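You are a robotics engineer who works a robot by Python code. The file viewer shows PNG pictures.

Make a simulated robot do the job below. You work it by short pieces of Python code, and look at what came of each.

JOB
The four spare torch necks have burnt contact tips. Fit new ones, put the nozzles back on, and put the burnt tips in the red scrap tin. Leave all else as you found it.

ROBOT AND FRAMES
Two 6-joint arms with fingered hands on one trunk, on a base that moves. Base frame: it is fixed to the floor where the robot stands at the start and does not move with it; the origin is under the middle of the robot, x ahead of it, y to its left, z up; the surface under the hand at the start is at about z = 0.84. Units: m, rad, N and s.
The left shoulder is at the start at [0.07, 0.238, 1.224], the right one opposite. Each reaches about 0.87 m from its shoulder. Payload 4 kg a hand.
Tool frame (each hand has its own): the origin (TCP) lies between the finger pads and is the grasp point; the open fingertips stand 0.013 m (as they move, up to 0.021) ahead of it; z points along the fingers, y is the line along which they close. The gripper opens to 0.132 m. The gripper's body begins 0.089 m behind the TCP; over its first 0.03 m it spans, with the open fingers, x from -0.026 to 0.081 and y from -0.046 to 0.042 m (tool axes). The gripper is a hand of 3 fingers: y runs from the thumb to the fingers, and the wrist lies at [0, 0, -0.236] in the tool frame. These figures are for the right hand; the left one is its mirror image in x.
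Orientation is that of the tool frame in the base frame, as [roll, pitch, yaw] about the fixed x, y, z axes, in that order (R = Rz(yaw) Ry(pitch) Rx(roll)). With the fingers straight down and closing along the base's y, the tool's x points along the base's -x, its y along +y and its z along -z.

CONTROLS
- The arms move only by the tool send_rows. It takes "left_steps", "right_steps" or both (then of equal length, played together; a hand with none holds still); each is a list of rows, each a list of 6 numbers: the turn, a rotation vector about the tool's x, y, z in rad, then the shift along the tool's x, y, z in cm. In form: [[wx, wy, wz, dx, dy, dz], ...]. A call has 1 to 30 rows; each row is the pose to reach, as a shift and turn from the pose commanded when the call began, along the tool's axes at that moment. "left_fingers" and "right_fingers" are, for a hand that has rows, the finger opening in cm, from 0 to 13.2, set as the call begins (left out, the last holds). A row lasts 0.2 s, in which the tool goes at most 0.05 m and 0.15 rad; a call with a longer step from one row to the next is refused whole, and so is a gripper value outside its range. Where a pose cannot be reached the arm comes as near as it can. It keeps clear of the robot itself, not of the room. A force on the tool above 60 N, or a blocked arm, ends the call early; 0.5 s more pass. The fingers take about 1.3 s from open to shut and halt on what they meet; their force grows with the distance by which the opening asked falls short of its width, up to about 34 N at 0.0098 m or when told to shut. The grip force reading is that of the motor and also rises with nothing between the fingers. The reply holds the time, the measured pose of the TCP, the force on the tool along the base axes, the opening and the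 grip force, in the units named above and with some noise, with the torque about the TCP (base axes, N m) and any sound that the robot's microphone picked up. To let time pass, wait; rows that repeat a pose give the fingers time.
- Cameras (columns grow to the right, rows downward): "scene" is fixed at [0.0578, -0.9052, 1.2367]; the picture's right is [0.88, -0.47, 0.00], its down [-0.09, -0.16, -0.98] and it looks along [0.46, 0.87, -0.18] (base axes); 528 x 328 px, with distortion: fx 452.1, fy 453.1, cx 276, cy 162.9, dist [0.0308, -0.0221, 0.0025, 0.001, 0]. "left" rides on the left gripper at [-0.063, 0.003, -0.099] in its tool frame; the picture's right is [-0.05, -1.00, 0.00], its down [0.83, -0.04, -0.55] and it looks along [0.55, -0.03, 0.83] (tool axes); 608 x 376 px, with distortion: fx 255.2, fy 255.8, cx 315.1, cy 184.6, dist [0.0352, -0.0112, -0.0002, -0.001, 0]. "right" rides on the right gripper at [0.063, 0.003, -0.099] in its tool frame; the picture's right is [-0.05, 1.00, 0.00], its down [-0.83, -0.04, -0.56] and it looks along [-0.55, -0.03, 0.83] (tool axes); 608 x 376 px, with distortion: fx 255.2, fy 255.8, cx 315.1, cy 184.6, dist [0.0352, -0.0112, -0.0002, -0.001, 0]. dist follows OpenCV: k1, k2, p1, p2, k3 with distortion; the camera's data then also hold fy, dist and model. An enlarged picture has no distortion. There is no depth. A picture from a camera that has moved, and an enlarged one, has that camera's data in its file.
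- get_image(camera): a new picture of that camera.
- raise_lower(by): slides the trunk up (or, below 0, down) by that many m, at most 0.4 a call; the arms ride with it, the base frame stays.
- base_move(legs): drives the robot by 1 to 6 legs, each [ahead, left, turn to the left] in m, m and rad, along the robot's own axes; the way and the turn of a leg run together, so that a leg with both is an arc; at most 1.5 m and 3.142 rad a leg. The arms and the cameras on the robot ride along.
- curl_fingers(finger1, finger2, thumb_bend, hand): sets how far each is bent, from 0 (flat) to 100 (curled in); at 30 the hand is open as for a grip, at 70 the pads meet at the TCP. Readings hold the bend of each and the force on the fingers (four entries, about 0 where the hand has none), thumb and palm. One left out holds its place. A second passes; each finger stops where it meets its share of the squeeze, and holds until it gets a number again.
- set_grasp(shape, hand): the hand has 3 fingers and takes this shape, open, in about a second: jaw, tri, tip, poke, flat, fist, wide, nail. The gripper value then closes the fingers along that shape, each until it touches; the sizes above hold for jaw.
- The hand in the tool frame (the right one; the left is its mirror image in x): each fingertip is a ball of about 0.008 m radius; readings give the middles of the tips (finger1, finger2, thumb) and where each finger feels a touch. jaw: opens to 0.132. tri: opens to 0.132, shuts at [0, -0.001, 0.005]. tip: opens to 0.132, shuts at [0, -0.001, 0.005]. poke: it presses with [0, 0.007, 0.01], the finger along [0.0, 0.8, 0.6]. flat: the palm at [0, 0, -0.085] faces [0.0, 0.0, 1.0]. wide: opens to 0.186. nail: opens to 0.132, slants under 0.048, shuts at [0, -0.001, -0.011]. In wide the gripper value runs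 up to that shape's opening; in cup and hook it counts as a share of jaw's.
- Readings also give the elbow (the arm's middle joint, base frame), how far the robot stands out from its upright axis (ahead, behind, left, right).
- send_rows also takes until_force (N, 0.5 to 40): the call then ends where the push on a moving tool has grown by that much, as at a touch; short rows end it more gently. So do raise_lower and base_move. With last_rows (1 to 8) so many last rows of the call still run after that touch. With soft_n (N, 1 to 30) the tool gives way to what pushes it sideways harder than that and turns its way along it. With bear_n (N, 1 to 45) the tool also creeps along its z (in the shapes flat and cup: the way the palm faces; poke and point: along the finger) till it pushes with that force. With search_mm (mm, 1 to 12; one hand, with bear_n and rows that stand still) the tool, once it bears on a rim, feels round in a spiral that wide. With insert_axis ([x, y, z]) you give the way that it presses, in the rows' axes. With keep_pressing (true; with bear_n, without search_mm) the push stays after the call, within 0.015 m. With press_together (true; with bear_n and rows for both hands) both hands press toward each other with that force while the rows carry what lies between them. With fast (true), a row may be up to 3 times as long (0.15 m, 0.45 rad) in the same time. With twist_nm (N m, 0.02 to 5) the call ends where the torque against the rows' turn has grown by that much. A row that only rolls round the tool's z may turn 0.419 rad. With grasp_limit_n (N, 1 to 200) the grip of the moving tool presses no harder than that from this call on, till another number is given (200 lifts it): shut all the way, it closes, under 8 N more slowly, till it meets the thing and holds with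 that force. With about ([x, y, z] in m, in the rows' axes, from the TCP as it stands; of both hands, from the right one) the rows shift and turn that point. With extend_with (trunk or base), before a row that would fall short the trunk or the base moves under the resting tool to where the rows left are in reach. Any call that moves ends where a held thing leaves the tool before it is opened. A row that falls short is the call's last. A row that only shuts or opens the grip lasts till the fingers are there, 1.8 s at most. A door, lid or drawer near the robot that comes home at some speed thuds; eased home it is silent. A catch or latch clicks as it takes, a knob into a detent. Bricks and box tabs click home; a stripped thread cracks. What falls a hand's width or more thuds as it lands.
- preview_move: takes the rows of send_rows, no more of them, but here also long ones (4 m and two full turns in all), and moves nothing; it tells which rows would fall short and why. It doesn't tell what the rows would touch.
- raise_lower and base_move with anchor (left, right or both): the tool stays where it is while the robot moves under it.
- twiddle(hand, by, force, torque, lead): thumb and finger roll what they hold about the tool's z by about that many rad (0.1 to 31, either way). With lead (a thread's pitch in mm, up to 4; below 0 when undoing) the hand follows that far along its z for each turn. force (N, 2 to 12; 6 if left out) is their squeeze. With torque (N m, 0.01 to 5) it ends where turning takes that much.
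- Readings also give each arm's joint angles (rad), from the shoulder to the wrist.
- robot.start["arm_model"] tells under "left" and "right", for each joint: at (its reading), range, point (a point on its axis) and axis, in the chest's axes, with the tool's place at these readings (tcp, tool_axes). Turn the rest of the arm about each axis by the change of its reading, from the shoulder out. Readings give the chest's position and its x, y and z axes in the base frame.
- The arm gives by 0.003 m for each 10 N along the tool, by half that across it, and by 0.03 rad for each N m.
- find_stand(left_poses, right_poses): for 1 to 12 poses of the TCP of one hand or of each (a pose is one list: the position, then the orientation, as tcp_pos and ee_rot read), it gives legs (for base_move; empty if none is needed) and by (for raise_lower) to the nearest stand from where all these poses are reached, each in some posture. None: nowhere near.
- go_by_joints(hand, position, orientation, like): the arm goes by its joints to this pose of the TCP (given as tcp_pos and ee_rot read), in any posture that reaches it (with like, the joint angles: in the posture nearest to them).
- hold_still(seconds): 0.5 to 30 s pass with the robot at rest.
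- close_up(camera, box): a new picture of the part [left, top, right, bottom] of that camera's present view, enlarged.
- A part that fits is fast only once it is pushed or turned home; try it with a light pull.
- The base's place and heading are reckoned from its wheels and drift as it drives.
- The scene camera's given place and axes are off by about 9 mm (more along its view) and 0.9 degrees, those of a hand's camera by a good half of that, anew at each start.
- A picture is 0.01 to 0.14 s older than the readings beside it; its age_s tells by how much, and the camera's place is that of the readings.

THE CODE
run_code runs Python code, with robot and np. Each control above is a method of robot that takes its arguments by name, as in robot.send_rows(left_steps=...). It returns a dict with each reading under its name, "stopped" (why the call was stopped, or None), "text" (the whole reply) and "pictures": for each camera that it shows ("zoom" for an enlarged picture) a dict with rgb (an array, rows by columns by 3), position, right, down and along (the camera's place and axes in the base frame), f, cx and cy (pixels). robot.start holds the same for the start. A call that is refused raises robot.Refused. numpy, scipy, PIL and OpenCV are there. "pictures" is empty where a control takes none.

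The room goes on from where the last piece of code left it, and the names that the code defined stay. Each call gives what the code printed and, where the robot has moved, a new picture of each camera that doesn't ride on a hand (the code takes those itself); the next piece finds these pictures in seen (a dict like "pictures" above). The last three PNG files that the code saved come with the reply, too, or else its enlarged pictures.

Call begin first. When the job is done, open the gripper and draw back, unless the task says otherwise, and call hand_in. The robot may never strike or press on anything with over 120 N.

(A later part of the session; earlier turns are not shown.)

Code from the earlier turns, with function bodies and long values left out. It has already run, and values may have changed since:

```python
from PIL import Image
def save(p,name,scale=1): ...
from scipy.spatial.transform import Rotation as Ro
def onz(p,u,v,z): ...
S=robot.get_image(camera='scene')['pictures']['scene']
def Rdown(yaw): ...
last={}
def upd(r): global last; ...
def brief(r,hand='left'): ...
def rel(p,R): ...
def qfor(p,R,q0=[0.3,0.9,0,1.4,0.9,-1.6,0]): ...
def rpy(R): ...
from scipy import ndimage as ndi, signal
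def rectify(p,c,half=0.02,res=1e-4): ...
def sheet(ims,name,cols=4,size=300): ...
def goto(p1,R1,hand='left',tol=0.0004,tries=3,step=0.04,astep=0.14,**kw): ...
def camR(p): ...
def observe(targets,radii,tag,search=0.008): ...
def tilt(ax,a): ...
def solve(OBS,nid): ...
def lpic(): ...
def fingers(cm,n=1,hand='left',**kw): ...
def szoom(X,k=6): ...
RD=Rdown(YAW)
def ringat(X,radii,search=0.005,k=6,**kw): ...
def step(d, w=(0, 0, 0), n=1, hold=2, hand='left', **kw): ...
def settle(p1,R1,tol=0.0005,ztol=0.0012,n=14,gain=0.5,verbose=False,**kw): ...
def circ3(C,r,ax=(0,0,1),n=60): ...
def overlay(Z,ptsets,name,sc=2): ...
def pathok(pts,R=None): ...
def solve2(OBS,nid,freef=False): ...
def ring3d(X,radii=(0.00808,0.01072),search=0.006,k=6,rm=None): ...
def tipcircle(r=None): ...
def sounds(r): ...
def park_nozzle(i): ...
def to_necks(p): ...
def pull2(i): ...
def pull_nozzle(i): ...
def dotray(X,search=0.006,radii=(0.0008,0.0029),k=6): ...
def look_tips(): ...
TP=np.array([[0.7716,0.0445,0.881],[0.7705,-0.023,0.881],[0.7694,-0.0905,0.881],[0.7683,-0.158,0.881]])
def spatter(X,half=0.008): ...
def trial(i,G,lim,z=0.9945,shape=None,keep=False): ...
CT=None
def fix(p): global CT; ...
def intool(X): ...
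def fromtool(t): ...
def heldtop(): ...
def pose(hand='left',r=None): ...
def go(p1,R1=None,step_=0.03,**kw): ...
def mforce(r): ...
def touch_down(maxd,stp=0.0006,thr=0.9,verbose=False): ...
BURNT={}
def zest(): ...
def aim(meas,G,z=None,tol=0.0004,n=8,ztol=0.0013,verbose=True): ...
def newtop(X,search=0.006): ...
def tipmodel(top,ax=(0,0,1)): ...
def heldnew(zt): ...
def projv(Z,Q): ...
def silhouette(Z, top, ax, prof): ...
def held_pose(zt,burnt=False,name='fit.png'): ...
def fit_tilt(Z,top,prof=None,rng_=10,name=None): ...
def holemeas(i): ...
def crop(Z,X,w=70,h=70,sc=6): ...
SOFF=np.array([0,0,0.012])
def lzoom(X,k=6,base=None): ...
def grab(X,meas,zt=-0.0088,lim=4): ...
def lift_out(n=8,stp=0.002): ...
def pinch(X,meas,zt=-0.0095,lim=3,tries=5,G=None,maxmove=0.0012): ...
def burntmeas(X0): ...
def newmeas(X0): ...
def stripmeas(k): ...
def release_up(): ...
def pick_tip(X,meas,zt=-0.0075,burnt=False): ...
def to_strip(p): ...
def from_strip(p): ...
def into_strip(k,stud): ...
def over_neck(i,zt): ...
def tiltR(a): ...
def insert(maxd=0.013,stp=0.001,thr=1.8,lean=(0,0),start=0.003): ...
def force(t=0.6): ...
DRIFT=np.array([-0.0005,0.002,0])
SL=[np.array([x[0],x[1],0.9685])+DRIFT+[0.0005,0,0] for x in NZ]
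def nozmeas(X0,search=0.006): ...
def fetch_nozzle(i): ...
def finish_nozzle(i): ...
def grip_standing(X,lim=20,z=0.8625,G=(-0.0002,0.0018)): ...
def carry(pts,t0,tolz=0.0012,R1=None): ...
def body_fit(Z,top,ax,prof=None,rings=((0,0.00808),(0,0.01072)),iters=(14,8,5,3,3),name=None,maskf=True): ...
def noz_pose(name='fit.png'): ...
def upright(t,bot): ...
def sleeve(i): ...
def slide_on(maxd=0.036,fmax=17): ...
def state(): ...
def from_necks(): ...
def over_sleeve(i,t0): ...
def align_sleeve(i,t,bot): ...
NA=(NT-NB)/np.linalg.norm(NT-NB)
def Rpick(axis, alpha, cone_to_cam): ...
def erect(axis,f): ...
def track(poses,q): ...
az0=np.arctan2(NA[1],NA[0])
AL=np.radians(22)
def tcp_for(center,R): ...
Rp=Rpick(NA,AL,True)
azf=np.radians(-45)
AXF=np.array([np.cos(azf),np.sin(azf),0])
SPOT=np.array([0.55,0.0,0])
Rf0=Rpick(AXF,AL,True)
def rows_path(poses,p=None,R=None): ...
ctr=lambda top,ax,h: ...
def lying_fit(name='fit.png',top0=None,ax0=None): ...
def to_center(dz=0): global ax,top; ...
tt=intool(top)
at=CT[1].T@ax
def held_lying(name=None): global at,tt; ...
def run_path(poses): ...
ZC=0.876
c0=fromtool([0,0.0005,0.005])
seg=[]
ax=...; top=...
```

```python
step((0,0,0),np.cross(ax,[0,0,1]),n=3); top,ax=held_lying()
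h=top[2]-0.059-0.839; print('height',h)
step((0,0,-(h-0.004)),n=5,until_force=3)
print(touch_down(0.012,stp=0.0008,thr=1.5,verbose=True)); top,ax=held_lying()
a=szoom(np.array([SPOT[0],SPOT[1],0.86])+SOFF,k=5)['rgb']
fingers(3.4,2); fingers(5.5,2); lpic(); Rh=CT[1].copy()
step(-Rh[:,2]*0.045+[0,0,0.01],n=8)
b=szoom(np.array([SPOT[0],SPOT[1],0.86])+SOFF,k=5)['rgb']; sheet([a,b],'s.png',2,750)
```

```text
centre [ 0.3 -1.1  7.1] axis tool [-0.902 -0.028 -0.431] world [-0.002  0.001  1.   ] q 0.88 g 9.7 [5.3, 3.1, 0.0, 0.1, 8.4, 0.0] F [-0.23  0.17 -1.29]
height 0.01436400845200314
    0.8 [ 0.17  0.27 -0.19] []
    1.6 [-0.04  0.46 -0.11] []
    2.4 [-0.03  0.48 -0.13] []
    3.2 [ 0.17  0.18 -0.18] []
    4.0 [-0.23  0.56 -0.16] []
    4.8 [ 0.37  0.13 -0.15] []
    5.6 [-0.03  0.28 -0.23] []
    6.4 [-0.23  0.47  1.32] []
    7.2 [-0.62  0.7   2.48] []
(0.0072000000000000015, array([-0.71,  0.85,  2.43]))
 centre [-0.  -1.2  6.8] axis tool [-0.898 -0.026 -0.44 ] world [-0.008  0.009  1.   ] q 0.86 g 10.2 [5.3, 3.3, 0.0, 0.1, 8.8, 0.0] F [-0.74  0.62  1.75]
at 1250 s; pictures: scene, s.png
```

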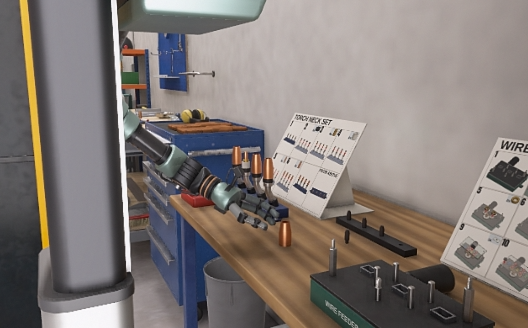

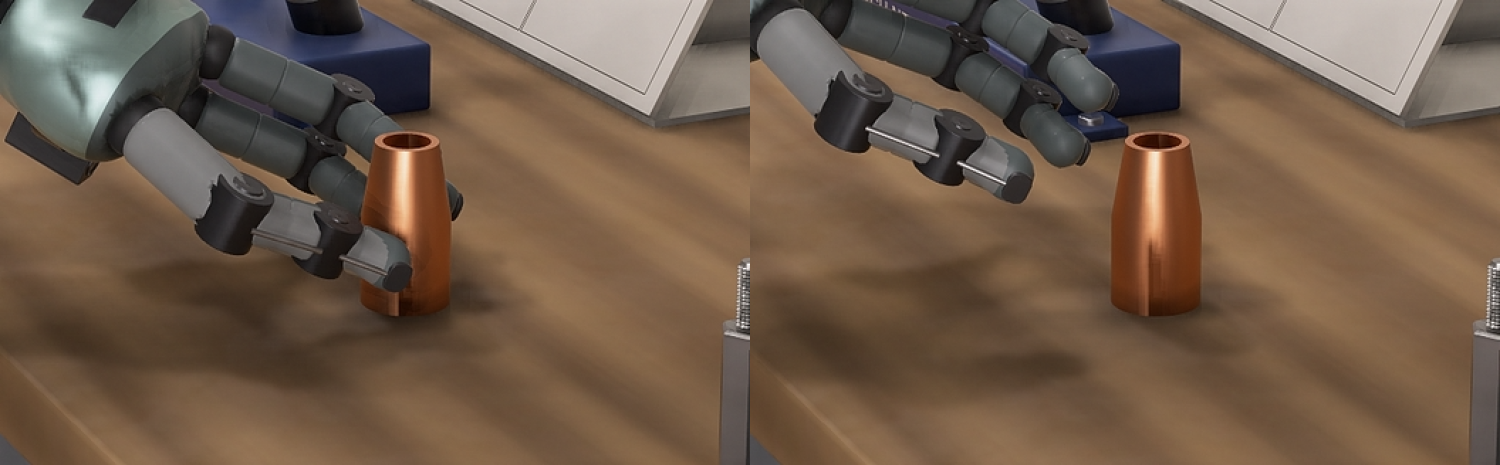

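```python
NX=top.copy()
p,R=pose(); P1=np.array([0.53,0.025,0.935])
run_path([(p+(P1-p)*f,R) for f in np.linspace(0,1,5)[1:]])
Rv=Rdown(azf); w=Ro.from_matrix(R.T@Rv).as_rotvec(); P2=np.array([0.555,0.02,0.945])
run_path([(P1+(P2-P1)*f,R@Ro.from_rotvec(w*f).as_matrix()) for f in np.linspace(0,1,21)[1:]])
go(P2,RD); print(last['left_joint angles']); fingers(5.0,2)
X=np.array([NX[0],NX[1],0.896]); print(X)
grip_standing(X,lim=12)
step((0,0,0.004),n=2); state(); upd(robot.hold_still(seconds=2)); t0=state()
over_sleeve(2,t0)
```

```text
[0.5291, 0.0258, 0.9327] [-0.658, 0.56, 0.0, 1.616, 2.161, -0.67, -0.419] []
[0.5521, 0.0206, 0.9451] [-0.225, 0.103, 0.0, 1.976, 0.105, -1.749, 0.834] []
[-0.222, 0.098, 0.0, 1.972, 0.094, -1.749, 0.042]
[ 0.55   -0.0024  0.896 ]
aim 3 in tool [ -0.2   2.3 -33.4] tcp [ 0.5477 -0.003   0.8625] z 0.8623
 nozzle top [  0.8   1.6 -33.1] 0.9 tilt [-0.9  0.6] bottom [ 1.7  1.  25.9] g 9.1
 nozzle top [  0.2   1.8 -32.9] 0.89 tilt [-1.7  0.7] bottom [ 2.   1.  26.1] g 10.4
 nozzle top [  0.2   1.8 -32.9] 0.9 tilt [-1.7  0.7] bottom [ 2.   1.  26.1] g 10.1
 nozzle top [  0.7   2.3 -32.7] 0.9 tilt [-1.1  1.3] bottom [ 1.8  1.  26.2] g 12.2
 nozzle top [  0.1   2.1 -32.8] 0.89 tilt [-1.9  1.1] bottom [ 2.1  1.  26.1] g 12.3
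 nozzle top [  0.    2.2 -32.9] 0.9 tilt [-1.9  1.1] bottom [ 2.   1.  26.1] g 12.5
 nozzle top [  0.    2.2 -32.9] 0.9 tilt [-1.8  1.1] bottom [ 1.9  1.1 26.1] g 12.1
 nozzle top [  0.2   2.2 -32.6] 0.91 tilt [-1.8  1.2] bottom [ 2.1  1.  26.3] g 11.7
 nozzle top [  0.2   2.2 -32.6] 0.9 tilt [-1.8  1.2] bottom [ 2.1  1.  26.3] g 11.7
aligned 2 [-0.1 -0.1  0. ] q 0.74 gap 0.0622 [0.6167 0.3808 0.9687] axis [0.0021 0.0015 1.    ]
[]
 nozzle top [  0.2   2.2 -32.7] 0.91 tilt [-1.8  1.2] bottom [ 2.1  1.  26.3] g 12.2
shift in fingers [-0. -0.  0.] bottom [0.6143 0.3792 0.9751]
[]
 nozzle top [ -0.6   2.2 -33.5] 0.91 tilt [-0.2  0.7] bottom [-0.5  1.5 25.5] g 12.1
at 1290 s; pictures: scene, fit.png, z0.png, b.png
```

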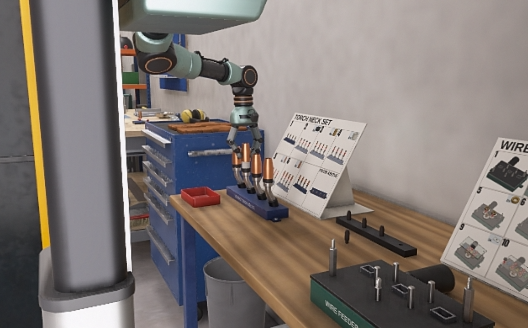

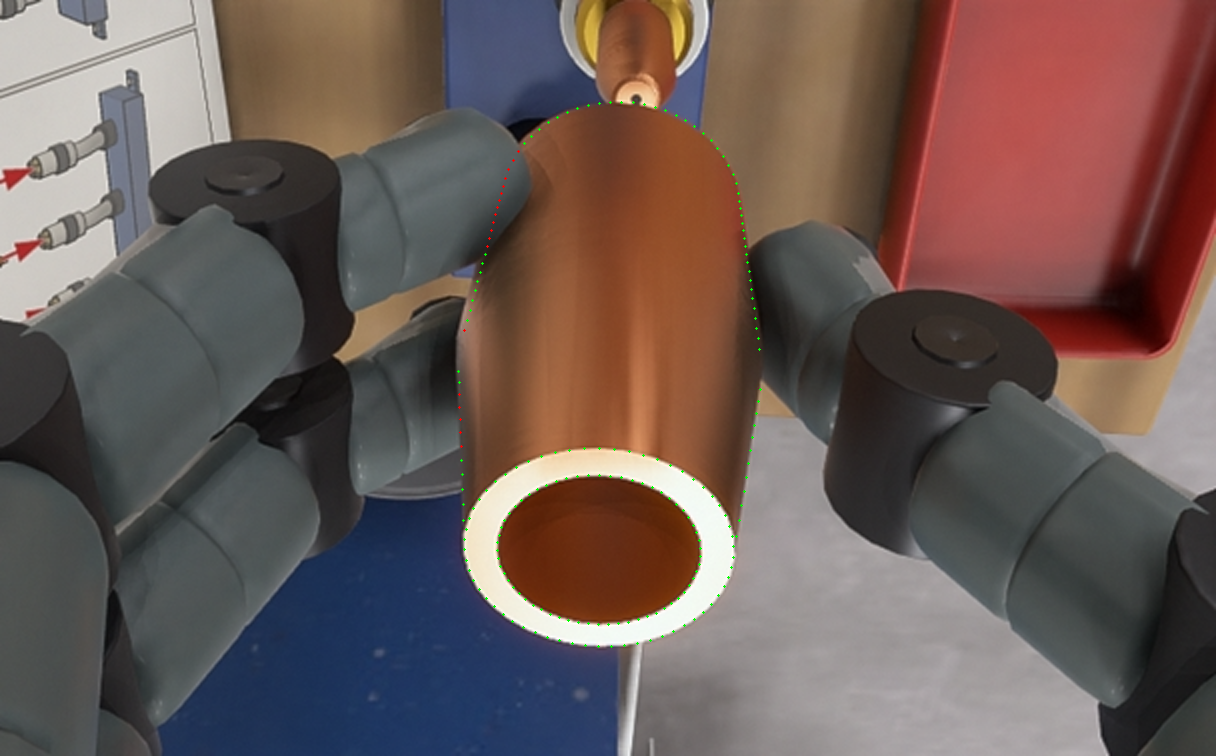

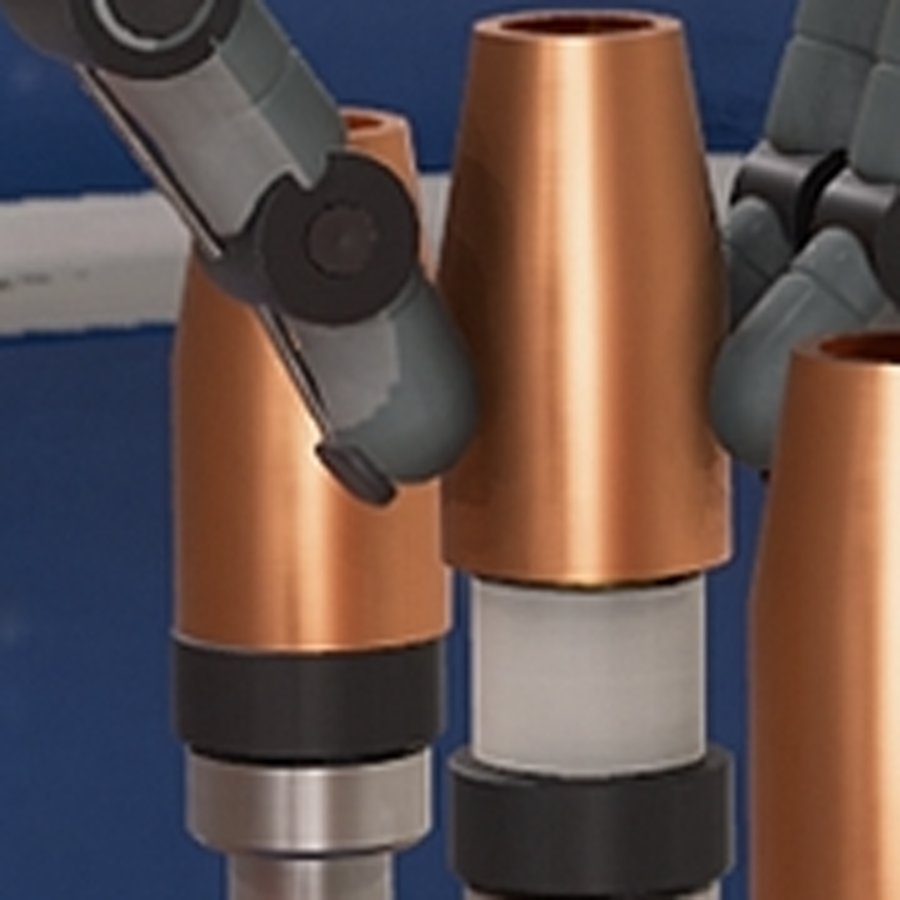

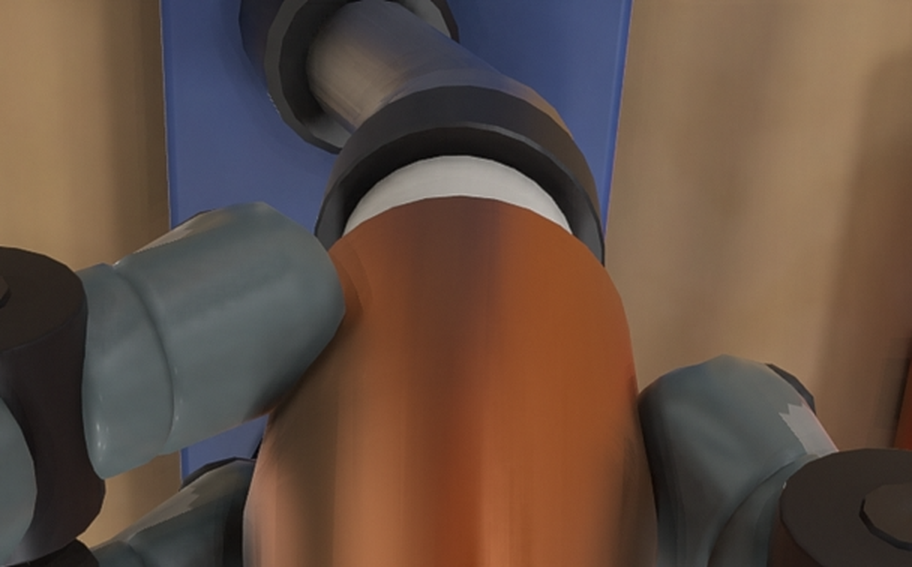

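```python
step((0.0005,0.0004,0),hold=2)
d,F,ck=slide_on(0.038)
Z=szoom(SL[2]+SOFF); Image.fromarray(crop(Z,SL[2]+SOFF+[0,0,0.005],90,90,5)).save('z0.png')
if ck: finish_nozzle(2)
```

```text
1.5:[ 0.  -0.1 -0.8] 3.0:[-0.1 -0.5 -0.4] 4.5:[ 0.1 -0.3  0.1] 6.0:[ 0.1 -0.4 -0.4] 7.5:[ 0.2 -0.8 -0.6] 9.0:[-0.3 -0.4 -0.7] 10.5:[ 0.1 -0.1 -0.3] 12.0:[-0.6 -0.3 -0.1] 13.5:[-0.5 -0.7  0.4] 15.0:[-1.1  0.2  1.1] 16.5:[-0.3 -0.2  2.9] 18.0:[-0.   0.2  4. ] 19.0:[-0.3  0.3  4.7] 20.0:[ 0.3 -0.   5.2] 21.0:[-0.5  0.3  6.3] 22.0:[ 0.1 -0.5  6.6] 23.0:[-0.3  0.1  7.4] 24.0:[-0.8  0.8  9.5] 25.0:[-1.5  0.  10.2] 26.0:[-1.6  1.  11.7] 27.0:[-0.9  0.8  9.6] 28.0:[-0.7 -0.6  9.4]['heard: snap'] 29.0:[-1.3 -1.   9.4] 30.0:[-1.3 -1.1 10.8] 31.0:[-0.7 -1.2 11.9] 32.0:[-1.7  0.8 15.1]
held True 13.4 11.8 9.7 8.1 5.0 4.4 2.9 0.7 -1.5 -4.0 -2.9 -1.2 -0.9 2.2 4.9 6.4 8.2 9.7 9.8 11.8 11.4 13.4 12.0 11.5 10.1 8.8 6.8 4.3 4.7 3.4
seated top [0.6166 0.3771 1.0072] 1.0 was [0.6161 0.3778 1.0082]
at 1352 s; pictures: scene, z0.png
```

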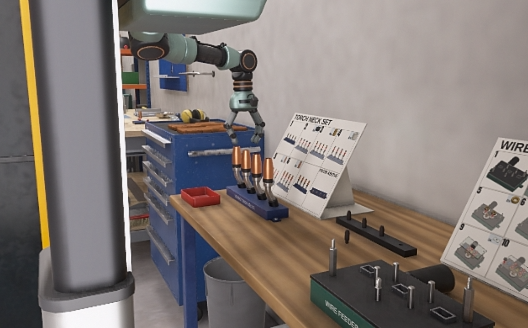

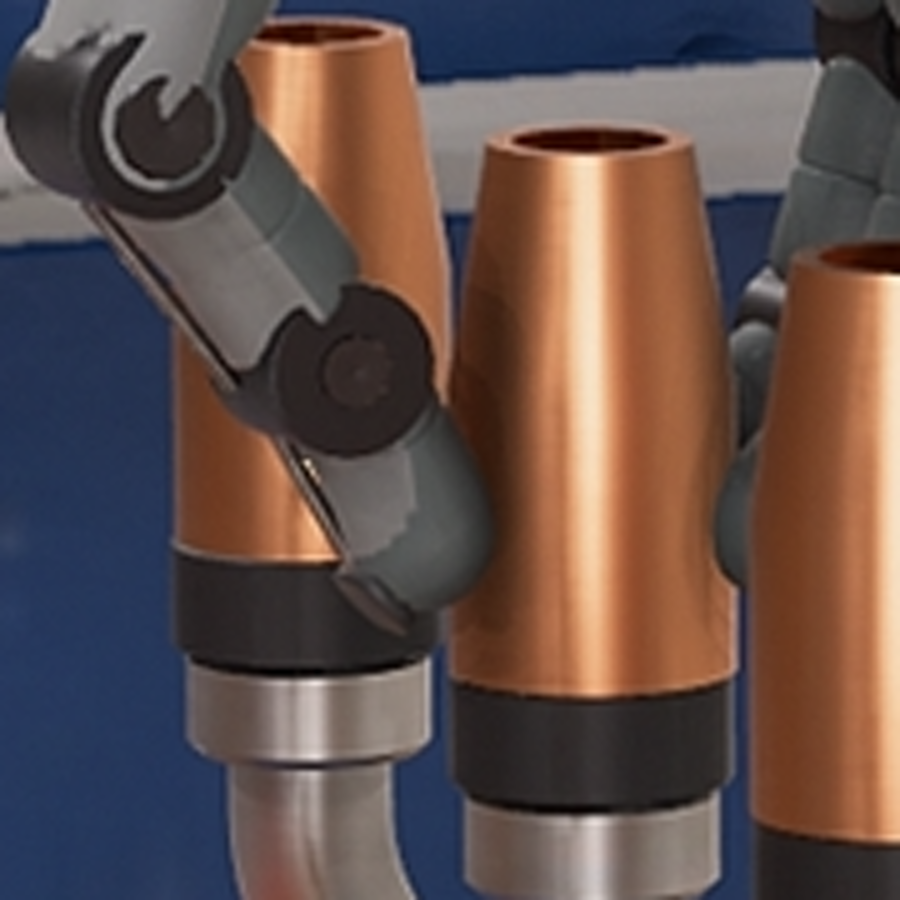

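```python
go((0.612,0.40,1.06))
B=lpic(); save(B,'b.png',2)
im=np.asarray(B['rgb']).astype(int); m=(im[...,0]>120)&(im[...,1]<0.42*im[...,0])&(im[...,2]<0.45*im[...,0])&(im[...,2]>0.7*im[...,1]); m[:,:345]=0
lab,n=ndi.label(ndi.binary_closing(m,iterations=2)); k=np.argmax(np.bincount(lab.ravel())[1:])+1
vv,uu=np.nonzero(lab==k); P=np.array([onz(B,u,v,0.865) for u,v in zip(uu[::5],vv[::5])]); print(P.min(0),P.max(0))
for tgt in [(0.515,0.47,0.868),(0.515,0.45,0.868),(0.515,0.49,0.87)]:
    q,e,m_=qfor(tgt,RD); print(tgt,q.round(2),round(e,4),round(m_,2))
q=np.array(last['left_joint angles']); p=np.array([0.66,0.0,0.93])
for b in [(0.53,0.08,0.915),(0.515,0.25,0.915),(0.515,0.46,0.915),(0.515,0.46,0.868)]:
    b=np.array(b)
    for f in np.linspace(0,1,5)[1:]:
        q,e,m_=qfor(p+(b-p)*f,RD,q); print((p+(b-p)*f).round(3),round(e,4),round(m_,2),q.round(2))
    p=b
```

```text
[0.444  0.3871 0.865 ] [0.535  0.5054 0.865 ]
(0.515, 0.47, 0.868) [ 0.43  0.83  0.    0.19  0.91 -1.   -1.01] 0.0031 0.15
(0.515, 0.45, 0.868) [ 0.17  0.84  0.    0.55  0.99 -1.08 -0.8 ] 0.0002 0.51
(0.515, 0.49, 0.87) [ 0.5   0.82  0.    0.09  0.89 -1.03 -1.09] 0.0388 0.05
[0.628 0.02  0.926] 0.0 0.31 [ 0.01  0.07  0.    1.68  0.07 -1.69  0.02]
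[0.595 0.04  0.923] 0.0 0.33 [-0.09  0.15  0.    1.77  0.15 -1.68  0.04]
[0.562 0.06  0.919] 0.0 0.36 [-0.2   0.24  0.    1.85  0.24 -1.64  0.07]
[0.53  0.08  0.915] 0.0 0.42 [-0.31  0.34  0.    1.91  0.33 -1.58  0.12]
[0.526 0.122 0.915] 0.0 0.5 [-0.33  0.51  0.    1.87  0.48 -1.5   0.16]
[0.522 0.165 0.915] 0.0 0.6 [-0.37  0.66  0.    1.82  0.62 -1.41  0.16]
[0.519 0.208 0.915] 0.0 0.7 [-0.4   0.8   0.    1.75  0.76 -1.31  0.14]
[0.515 0.25  0.915] 0.0001 0.73 [-0.42  0.91  0.    1.67  0.88 -1.21  0.09]
[0.515 0.302 0.915] 0.0 0.74 [-0.41  0.98  0.    1.52  1.   -1.14 -0.04]
[0.515 0.355 0.915] 0.0 0.8 [-0.35  1.01  0.    1.34  1.1  -1.11 -0.21]
[0.515 0.408 0.915] 0.0 0.88 [-0.22  1.    0.    1.12  1.14 -1.13 -0.41]
[0.515 0.46  0.915] 0.0 0.76 [ 0.    0.96  0.    0.79  1.11 -1.16 -0.67]
[0.515 0.46  0.903] 0.0 0.69 [ 0.05  0.93  0.    0.72  1.07 -1.15 -0.71]
[0.515 0.46  0.892] 0.0001 0.61 [ 0.11  0.9   0.    0.64  1.04 -1.13 -0.76]
[0.515 0.46  0.88 ] 0.0001 0.5 [ 0.18  0.87  0.    0.54  1.   -1.1  -0.82]
[0.515 0.46  0.868] 0.0001 0.35 [ 0.29  0.83  0.    0.38  0.95 -1.06 -0.9 ]
at 1353 s; pictures: scene, b.png
```

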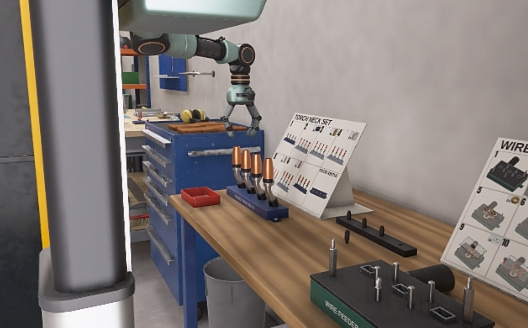

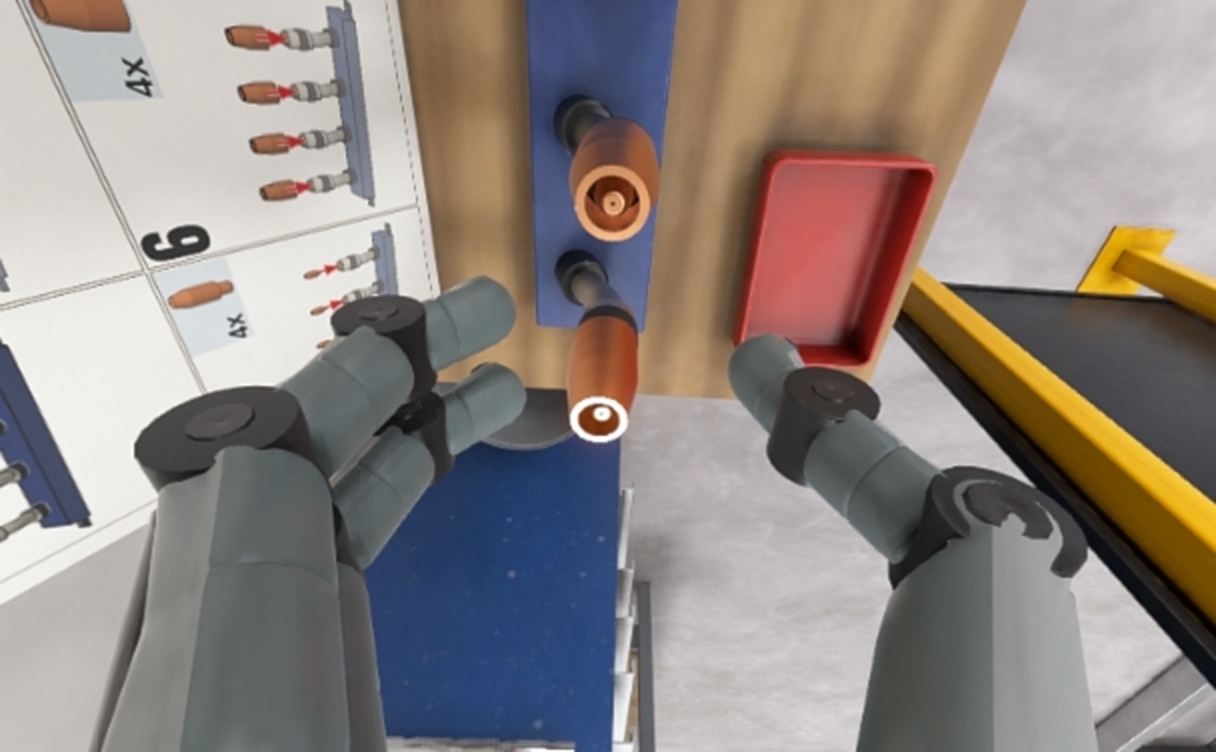

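```python
print(pose(), TP, BURNT, DRIFT, RD)
p=lpic(); save(p,'l.png',1.5)
```

```text
(array([0.6102, 0.4018, 1.0611]), array([[-0.0026,  1.    ,  0.0048],
       [ 1.    ,  0.0026,  0.0009],
       [ 0.0009,  0.0048, -1.    ]])) [[ 0.7716  0.0445  0.881 ]
 [ 0.7705 -0.023   0.881 ]
 [ 0.7694 -0.0905  0.881 ]
 [ 0.7683 -0.158   0.881 ]] {0: array([ 0.6869, -0.0608,  0.8722]), 1: array([0.7716, 0.0445, 0.881 ]), 2: array([ 0.7705, -0.023 ,  0.881 ]), 3: array([ 0.7694, -0.0905,  0.881 ])} [-0.0005  0.002   0.    ] [[-0.  1.  0.]
 [ 1.  0.  0.]
 [ 0.  0. -1.]]
at 1353 s; pictures: l.png
```

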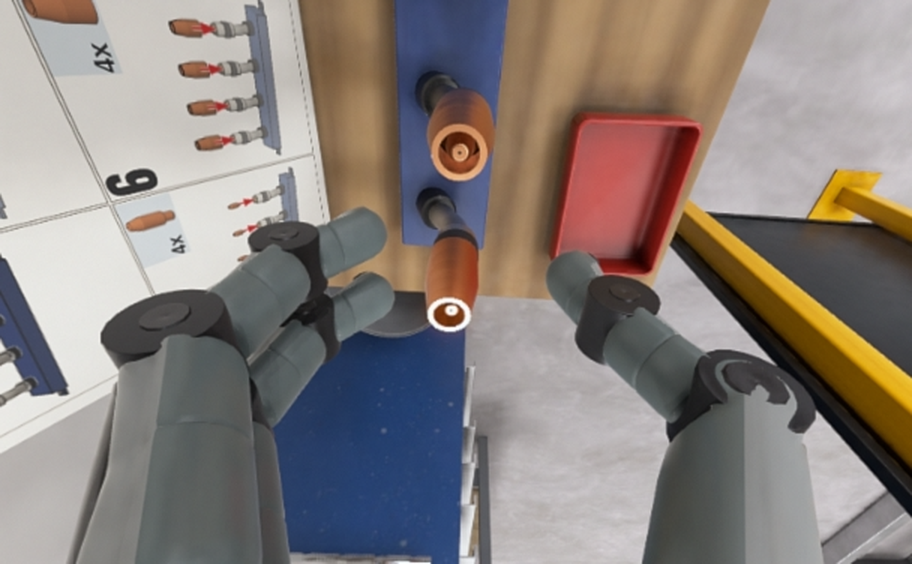

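```python
for x in [0.48,0.49,0.50,0.51]:
    for y in [0.41,0.43,0.45]:
        out=[]
        for z in [0.868,0.89,0.915]:
            q,e,m=qfor(np.array([x,y,z]),RD); out.append('%.4f/%.2f'%(e,m))
        print(x,y,out)
from_necks()
print(pathok([(0.66,0.0,0.93),(0.53,0.08,0.915),(0.50,0.25,0.91),(0.495,0.43,0.91),(0.495,0.43,0.868)]))
print(pathok([(0.66,0.0,0.93),(0.53,0.08,0.915),(0.515,0.25,0.91),(0.50,0.43,0.905),(0.50,0.43,0.868)]))
upd(robot.set_grasp(shape='tip',hand='left')); fingers(2.6,2)
go((0.66,0.02,0.96))
p=lpic(); save(p,'l.png',1.5); print(pose())
```

```text
0.48 0.41 ['0.0001/0.92', '0.0000/0.84', '0.0000/0.74']
0.48 0.43 ['0.0000/0.84', '0.0001/0.91', '0.0000/0.81']
0.48 0.45 ['0.0000/0.69', '0.0000/0.82', '0.0001/0.89']
0.49 0.41 ['0.0001/0.93', '0.0000/0.89', '0.0000/0.79']
0.49 0.43 ['0.0001/0.80', '0.0001/0.92', '0.0000/0.86']
0.49 0.45 ['0.0002/0.65', '0.0001/0.79', '0.0001/0.91']
0.5 0.41 ['0.0000/0.90', '0.0000/0.92', '0.0000/0.85']
0.5 0.43 ['0.0000/0.77', '0.0000/0.89', '0.0000/0.91']
0.5 0.45 ['0.0001/0.60', '0.0001/0.75', '0.0001/0.88']
0.51 0.41 ['0.0000/0.87', '0.0000/0.90', '0.0000/0.89']
0.51 0.43 ['0.0000/0.73', '0.0000/0.86', '0.0000/0.88']
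0.51 0.45 ['0.0001/0.54', '0.0000/0.71', '0.0000/0.85']
(np.float64(0.2349542645052336), None)
(np.float64(0.2349542645052336), None)
(array([0.6601, 0.0193, 0.9607]), array([[ 0.0035,  1.    ,  0.0015],
       [ 1.    , -0.0035,  0.0018],
       [ 0.0018,  0.0015, -1.    ]]))
at 1364 s; pictures: scene, l.png
```

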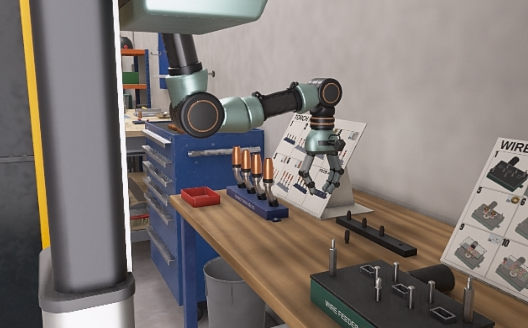

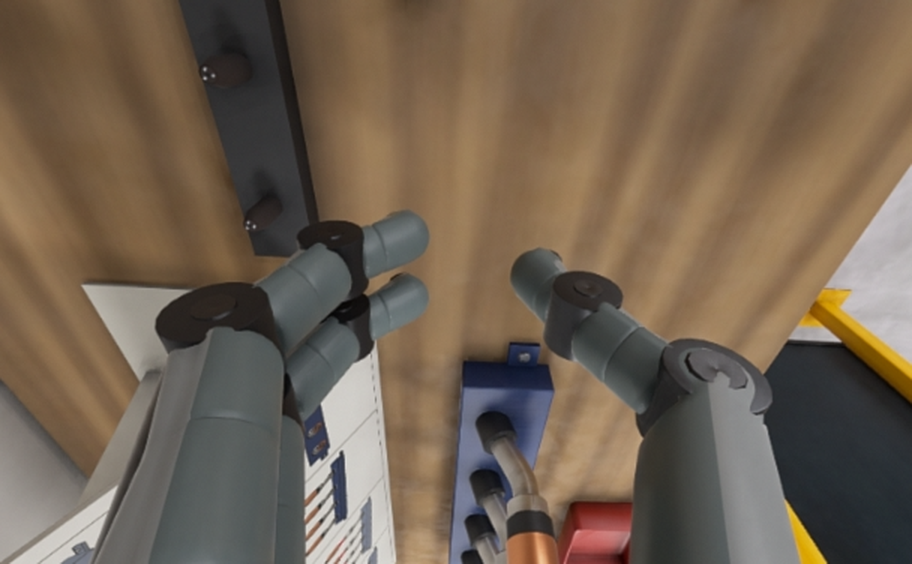

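```python
X=BURNT[0]+DRIFT
go((0.683,-0.058,0.93)); go(X+[-0.005,0,0.030])
p=lpic(); save(p,'l.png',1.5)
C,a,vis=spatter(X+[0,0,0.0004]); print(C,a)
z=lzoom(X,5); save(z,'z.png')
```

```text
[ 0.6875 -0.0606  0.8726] 21.051742350056838
at 1365 s; pictures: scene, l.png, z.png
```

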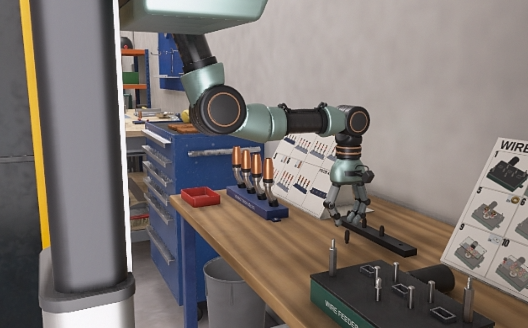

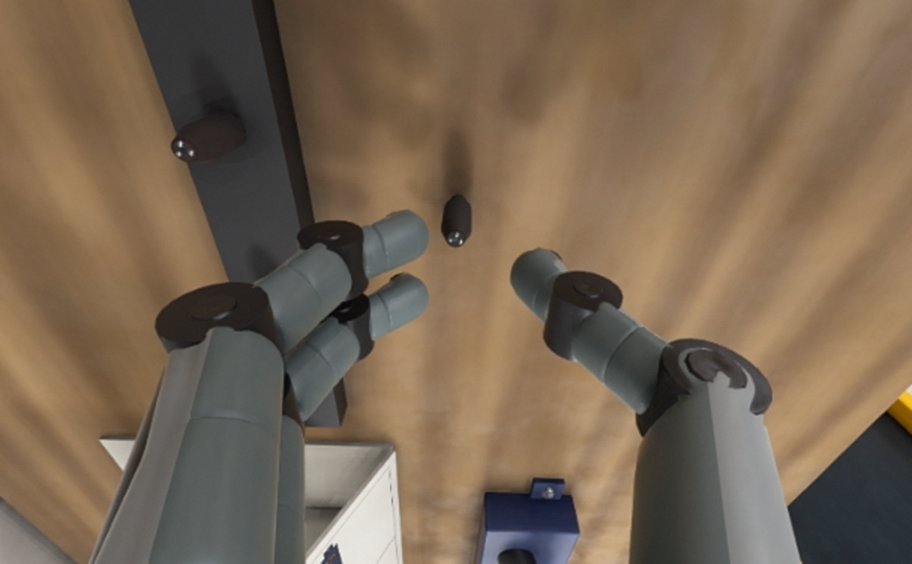

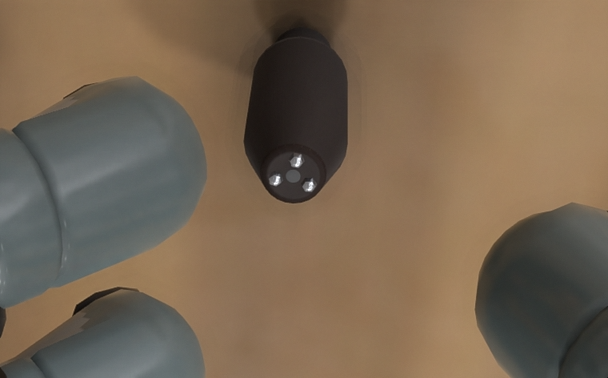

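```python
X=np.array([0.6875,-0.0606,0.8722]); meas=burntmeas(X+[0,0,0.0004])
C=meas()
go([C[0]-0.005,C[1],X[2]-0.008],step=0.008,until_force=4)
zt_,ok=pinch(X,meas,zt=-0.008,tries=1,maxmove=0.0015)
print(zt_,ok,heldtop()); brief(last)
z=lzoom(fromtool([0,0.005,0]),4); save(z,'z.png')
```

```text
pinch 0 from [ 0.1  5.2 -8.4] moved [ 2.5 -0.8  0. ] F [ 0.02 -0.12  0.64] [[-12.5, 4.5, 4.7], [11.3, 10.7, 6.9], [-0.3, -9.6, 4.0]] [1.4, 3.0, 0.0, 0.0, 3.2, 0.1]
-0.00798550596469505 False [ 2.5  4.5 -8.5]
t=1371.9 left p [ 0.6809 -0.0605  0.8644] rpy [-3.141 -0.002  1.568] F [-0.1, -0.6, 0.8] T [0.01, 0.03, -0.02] w 0.0 g 2.9 stop: None
at 1372 s; pictures: scene, z.png
```

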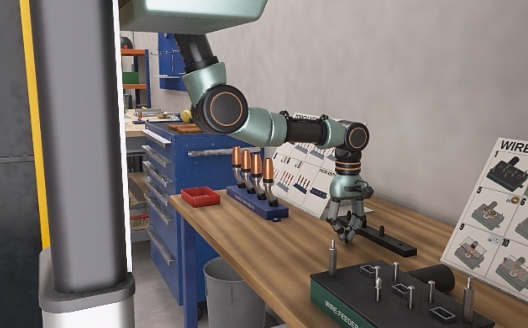

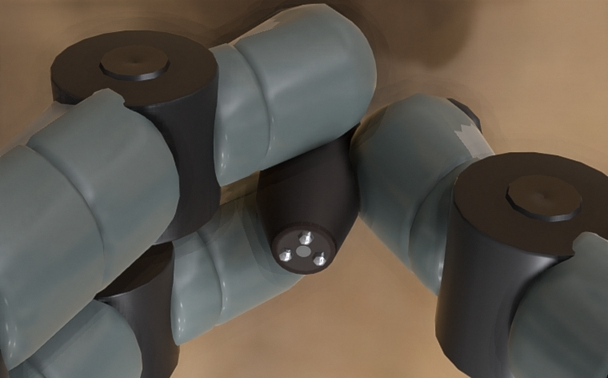

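```python
step((0,0,0.003),hold=3); print(heldtop(),last['left_finger forces'],(np.array(last['left_fingertips'])*1000).round(1).tolist())
force(3.0); print(heldtop(),last['left_finger forces'],(np.array(last['left_fingertips'])*1000).round(1).tolist())
z=lzoom(fromtool([0,0.005,0]),4); save(z,'z.png')
```

```text
[ 2.3  4.4 -8.5] [1.3, 2.9, 0.1, 0.1, 3.2, 0.0] [[-11.8, 4.9, 5.6], [12.5, 10.3, 5.5], [-0.3, -9.6, 4.0]]
[ 2.3  4.4 -8.5] [1.4, 3.0, 0.0, 0.1, 3.2, 0.0] [[-11.8, 4.9, 5.6], [12.5, 10.3, 5.5], [-0.3, -9.6, 4.0]]
at 1376 s; pictures: scene, z.png
```

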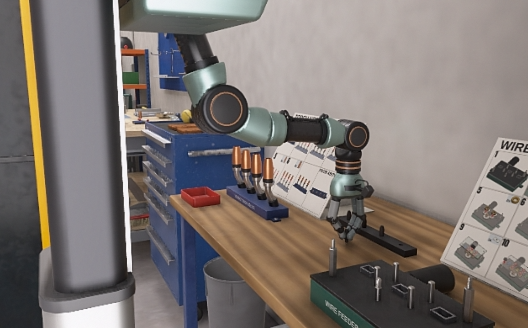

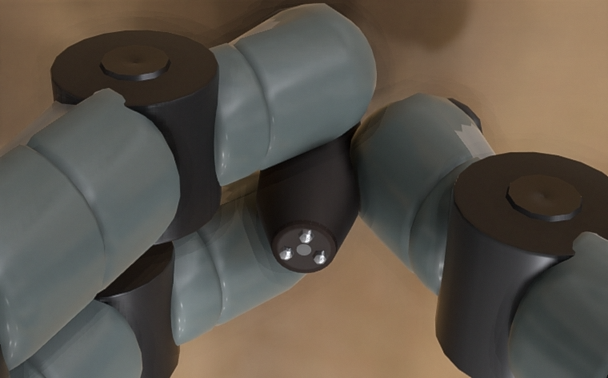

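```python
pts=[(0.68,-0.06,0.885),(0.53,0.08,0.885),(0.495,0.22,0.885),(0.487,0.33,0.885),(0.487,0.335,0.905),(0.487,0.44,0.905),(0.487,0.44,0.868)]
print(pathok(pts))
for q in pts[:5]:
    go(q,step=0.018); print(q,heldtop(),last['left_finger forces'],sounds(last))
p=lpic(); save(p,'l.png',1.5)
```

```text
(np.float64(0.27205096678693647), None)
(0.68, -0.06, 0.885) [ 3.   4.2 -8.5] [1.3, 3.1, 0.0, 0.0, 2.8, 0.0] []
(0.53, 0.08, 0.885) [ 2.8  4.3 -8.5] [1.2, 3.1, 0.0, 0.0, 2.7, 0.0] []
(0.495, 0.22, 0.885) [ 2.6  4.3 -8.5] [1.2, 3.2, 0.1, 0.0, 2.6, 0.0] []
(0.487, 0.33, 0.885) [ 2.5  4.4 -8.5] [1.3, 3.1, 0.0, 0.0, 2.7, 0.0] []
(0.487, 0.335, 0.905) [ 2.5  4.4 -8.5] [1.3, 3.0, 0.0, 0.0, 2.6, 0.1] []
at 1385 s; pictures: scene, l.png
```

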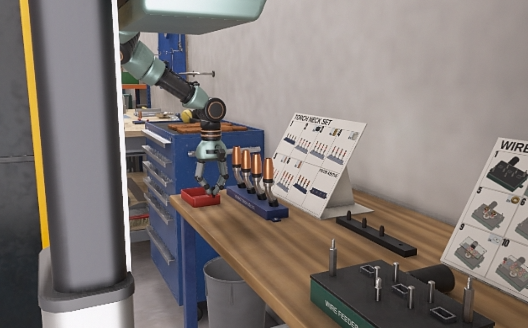

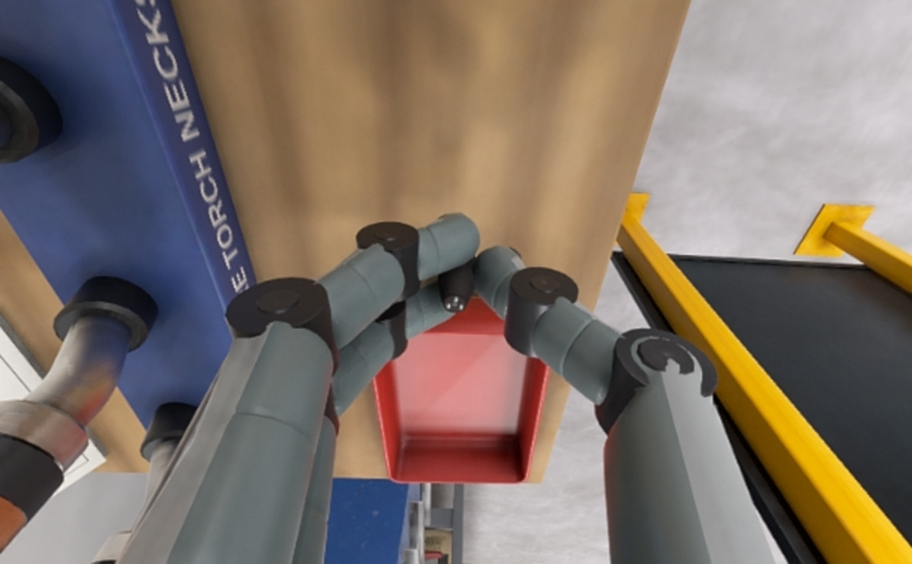

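```python
go((0.487,0.462,0.905),step=0.018)
p=lpic(); save(p,'l.png',1.5); print(heldtop())
S=seen['scene'] if 'scene' in seen else S
```

```text
[ 2.5  4.5 -8.5]
at 1387 s; pictures: scene, l.png
```

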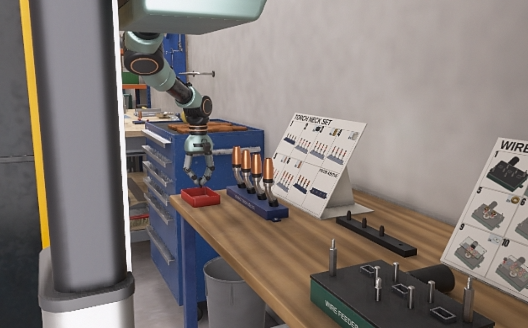

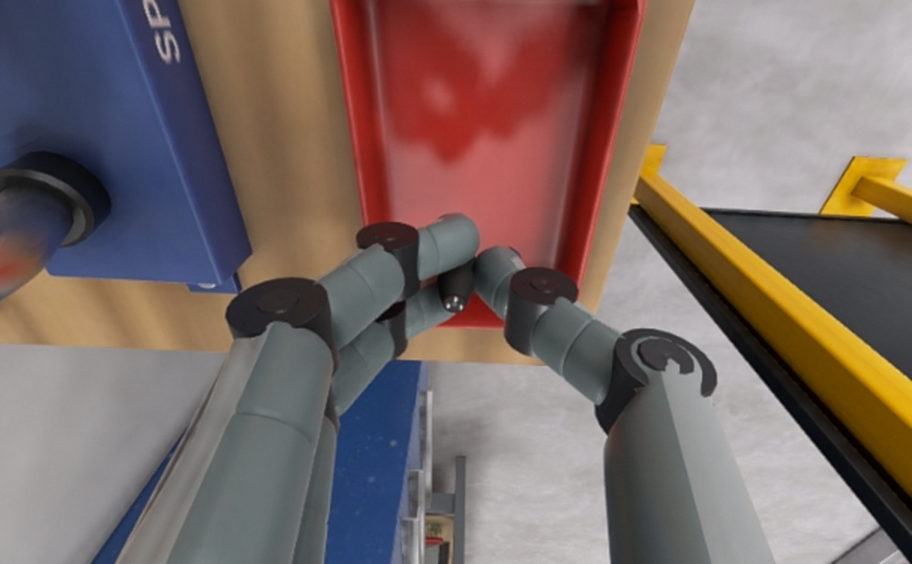

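```python
for u,v in [(331,2),(364,220),(645,10),(582,290),(470,326)]:
    print((u,v),onz(p,u/1.5,v/1.5,0.865).round(4))
print(pathok([(0.487,0.46,0.869)]))
r=go((0.487,0.46,0.871),step=0.006,until_force=3); brief(r)
d,F=touch_down(0.006,0.001,0.9); print(d,F,pose()[0],heldtop())
p=lpic(); save(p,'l.png',1.5)
```

```text
(331, 2) [0.535  0.3968 0.865 ]
(364, 220) [0.5335 0.4656 0.865 ]
(645, 10) [0.4433 0.3944 0.865 ]
(582, 290) [0.4406 0.4953 0.865 ]
(470, 326) [0.4894 0.5186 0.865 ]
(np.float64(0.5723771827703095), None)
t=1389.3 left p [0.4837 0.4595 0.8682] rpy [ 3.141 -0.001  1.566] F [-0.1, -0.6, -0.8] T [0.0, 0.0, 0.0] w 0.0 g 2.6 stop: None
   >> left joints allow a turn about the tool's z of: [2.094, -3.665]
0.001 [-0.53  0.41  1.72] [0.4859 0.4591 0.8675] [ 2.7  5.4 -8.5]
at 1392 s; pictures: scene, l.png
```

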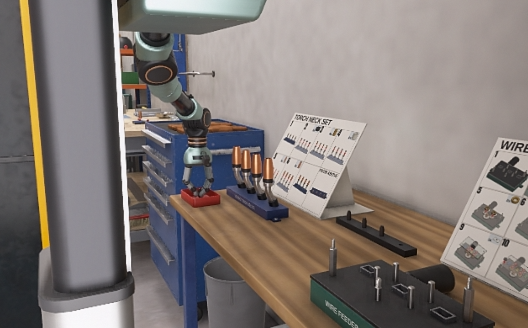

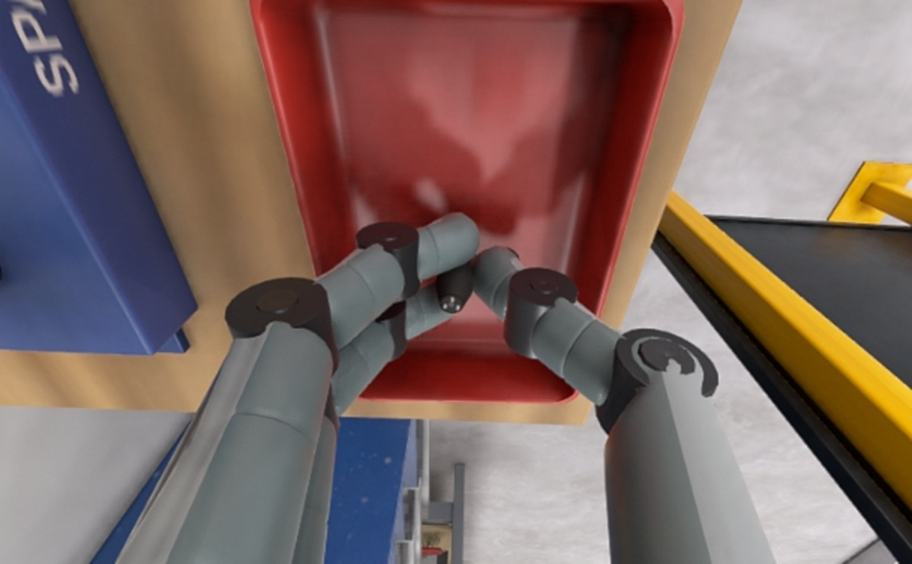

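```python
r=fingers(1.0,1); print(sounds(r)); r=fingers(2.2,2); print(sounds(r), force(0.8)[0])
r=step((0,0,0.04),n=5,until_force=4); brief(r)
go((0.487,0.44,0.915))
p=lpic(); save(p,'l.png',1.5)
```

```text
[]
[] [ 0.    0.16 -0.06]
t=1397.5 left p [0.4846 0.4601 0.9087] rpy [-3.141 -0.001  1.568] F [0.6, 0.0, -0.9] T [0.03, -0.01, 0.0] w 0.0208 g 0.1 stop: None
   >> left joints allow a turn about the tool's z of: [2.269, -3.665]
at 1398 s; pictures: scene, l.png
```

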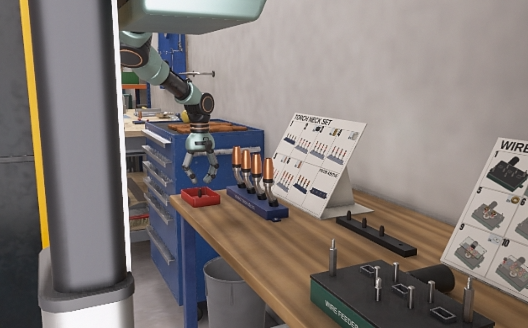

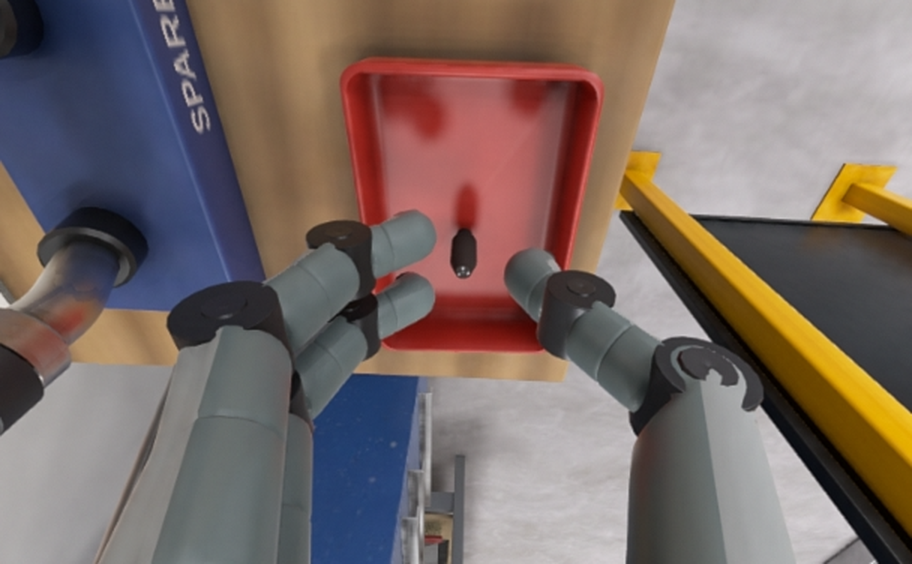

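```python
C,a,vis=spatter(np.array([0.489,0.459,0.8762])); print(C)
fingers(0,2,grasp_limit_n=3)
print((np.array(last['left_fingertips'])*1000).round(1).tolist())
ft=np.array(last['left_fingertips'])[1]
xx=C[0]-ft[1]
go((xx,C[1]-0.034,0.915),step=0.015); go((xx,C[1]-0.034,0.876),step=0.008,until_force=3)
r=step((0,0.019,0),n=10,until_force=3); brief(r)
r=step((0,0,0.04),n=5,until_force=4); print(sounds(r))
fingers(2.6,2); go((0.487,0.46,0.915))
p=lpic(); save(p,'l.png',1.5)
```

```text
[0.4907 0.4614 0.8762]
[[-11.2, 3.8, 4.9], [12.5, 3.8, 4.9], [0.1, -6.2, 4.1]]
t=1405.7 left p [0.4876 0.4472 0.875 ] rpy [-3.141 -0.001  1.568] F [-0.6, 0.1, 0.0] T [0.01, -0.04, 0.0] w 0.0 g 2.9 stop: None
   >> left joints allow a turn about the tool's z of: [2.269, -3.665]
[]
at 1410 s; pictures: scene, l.png
```

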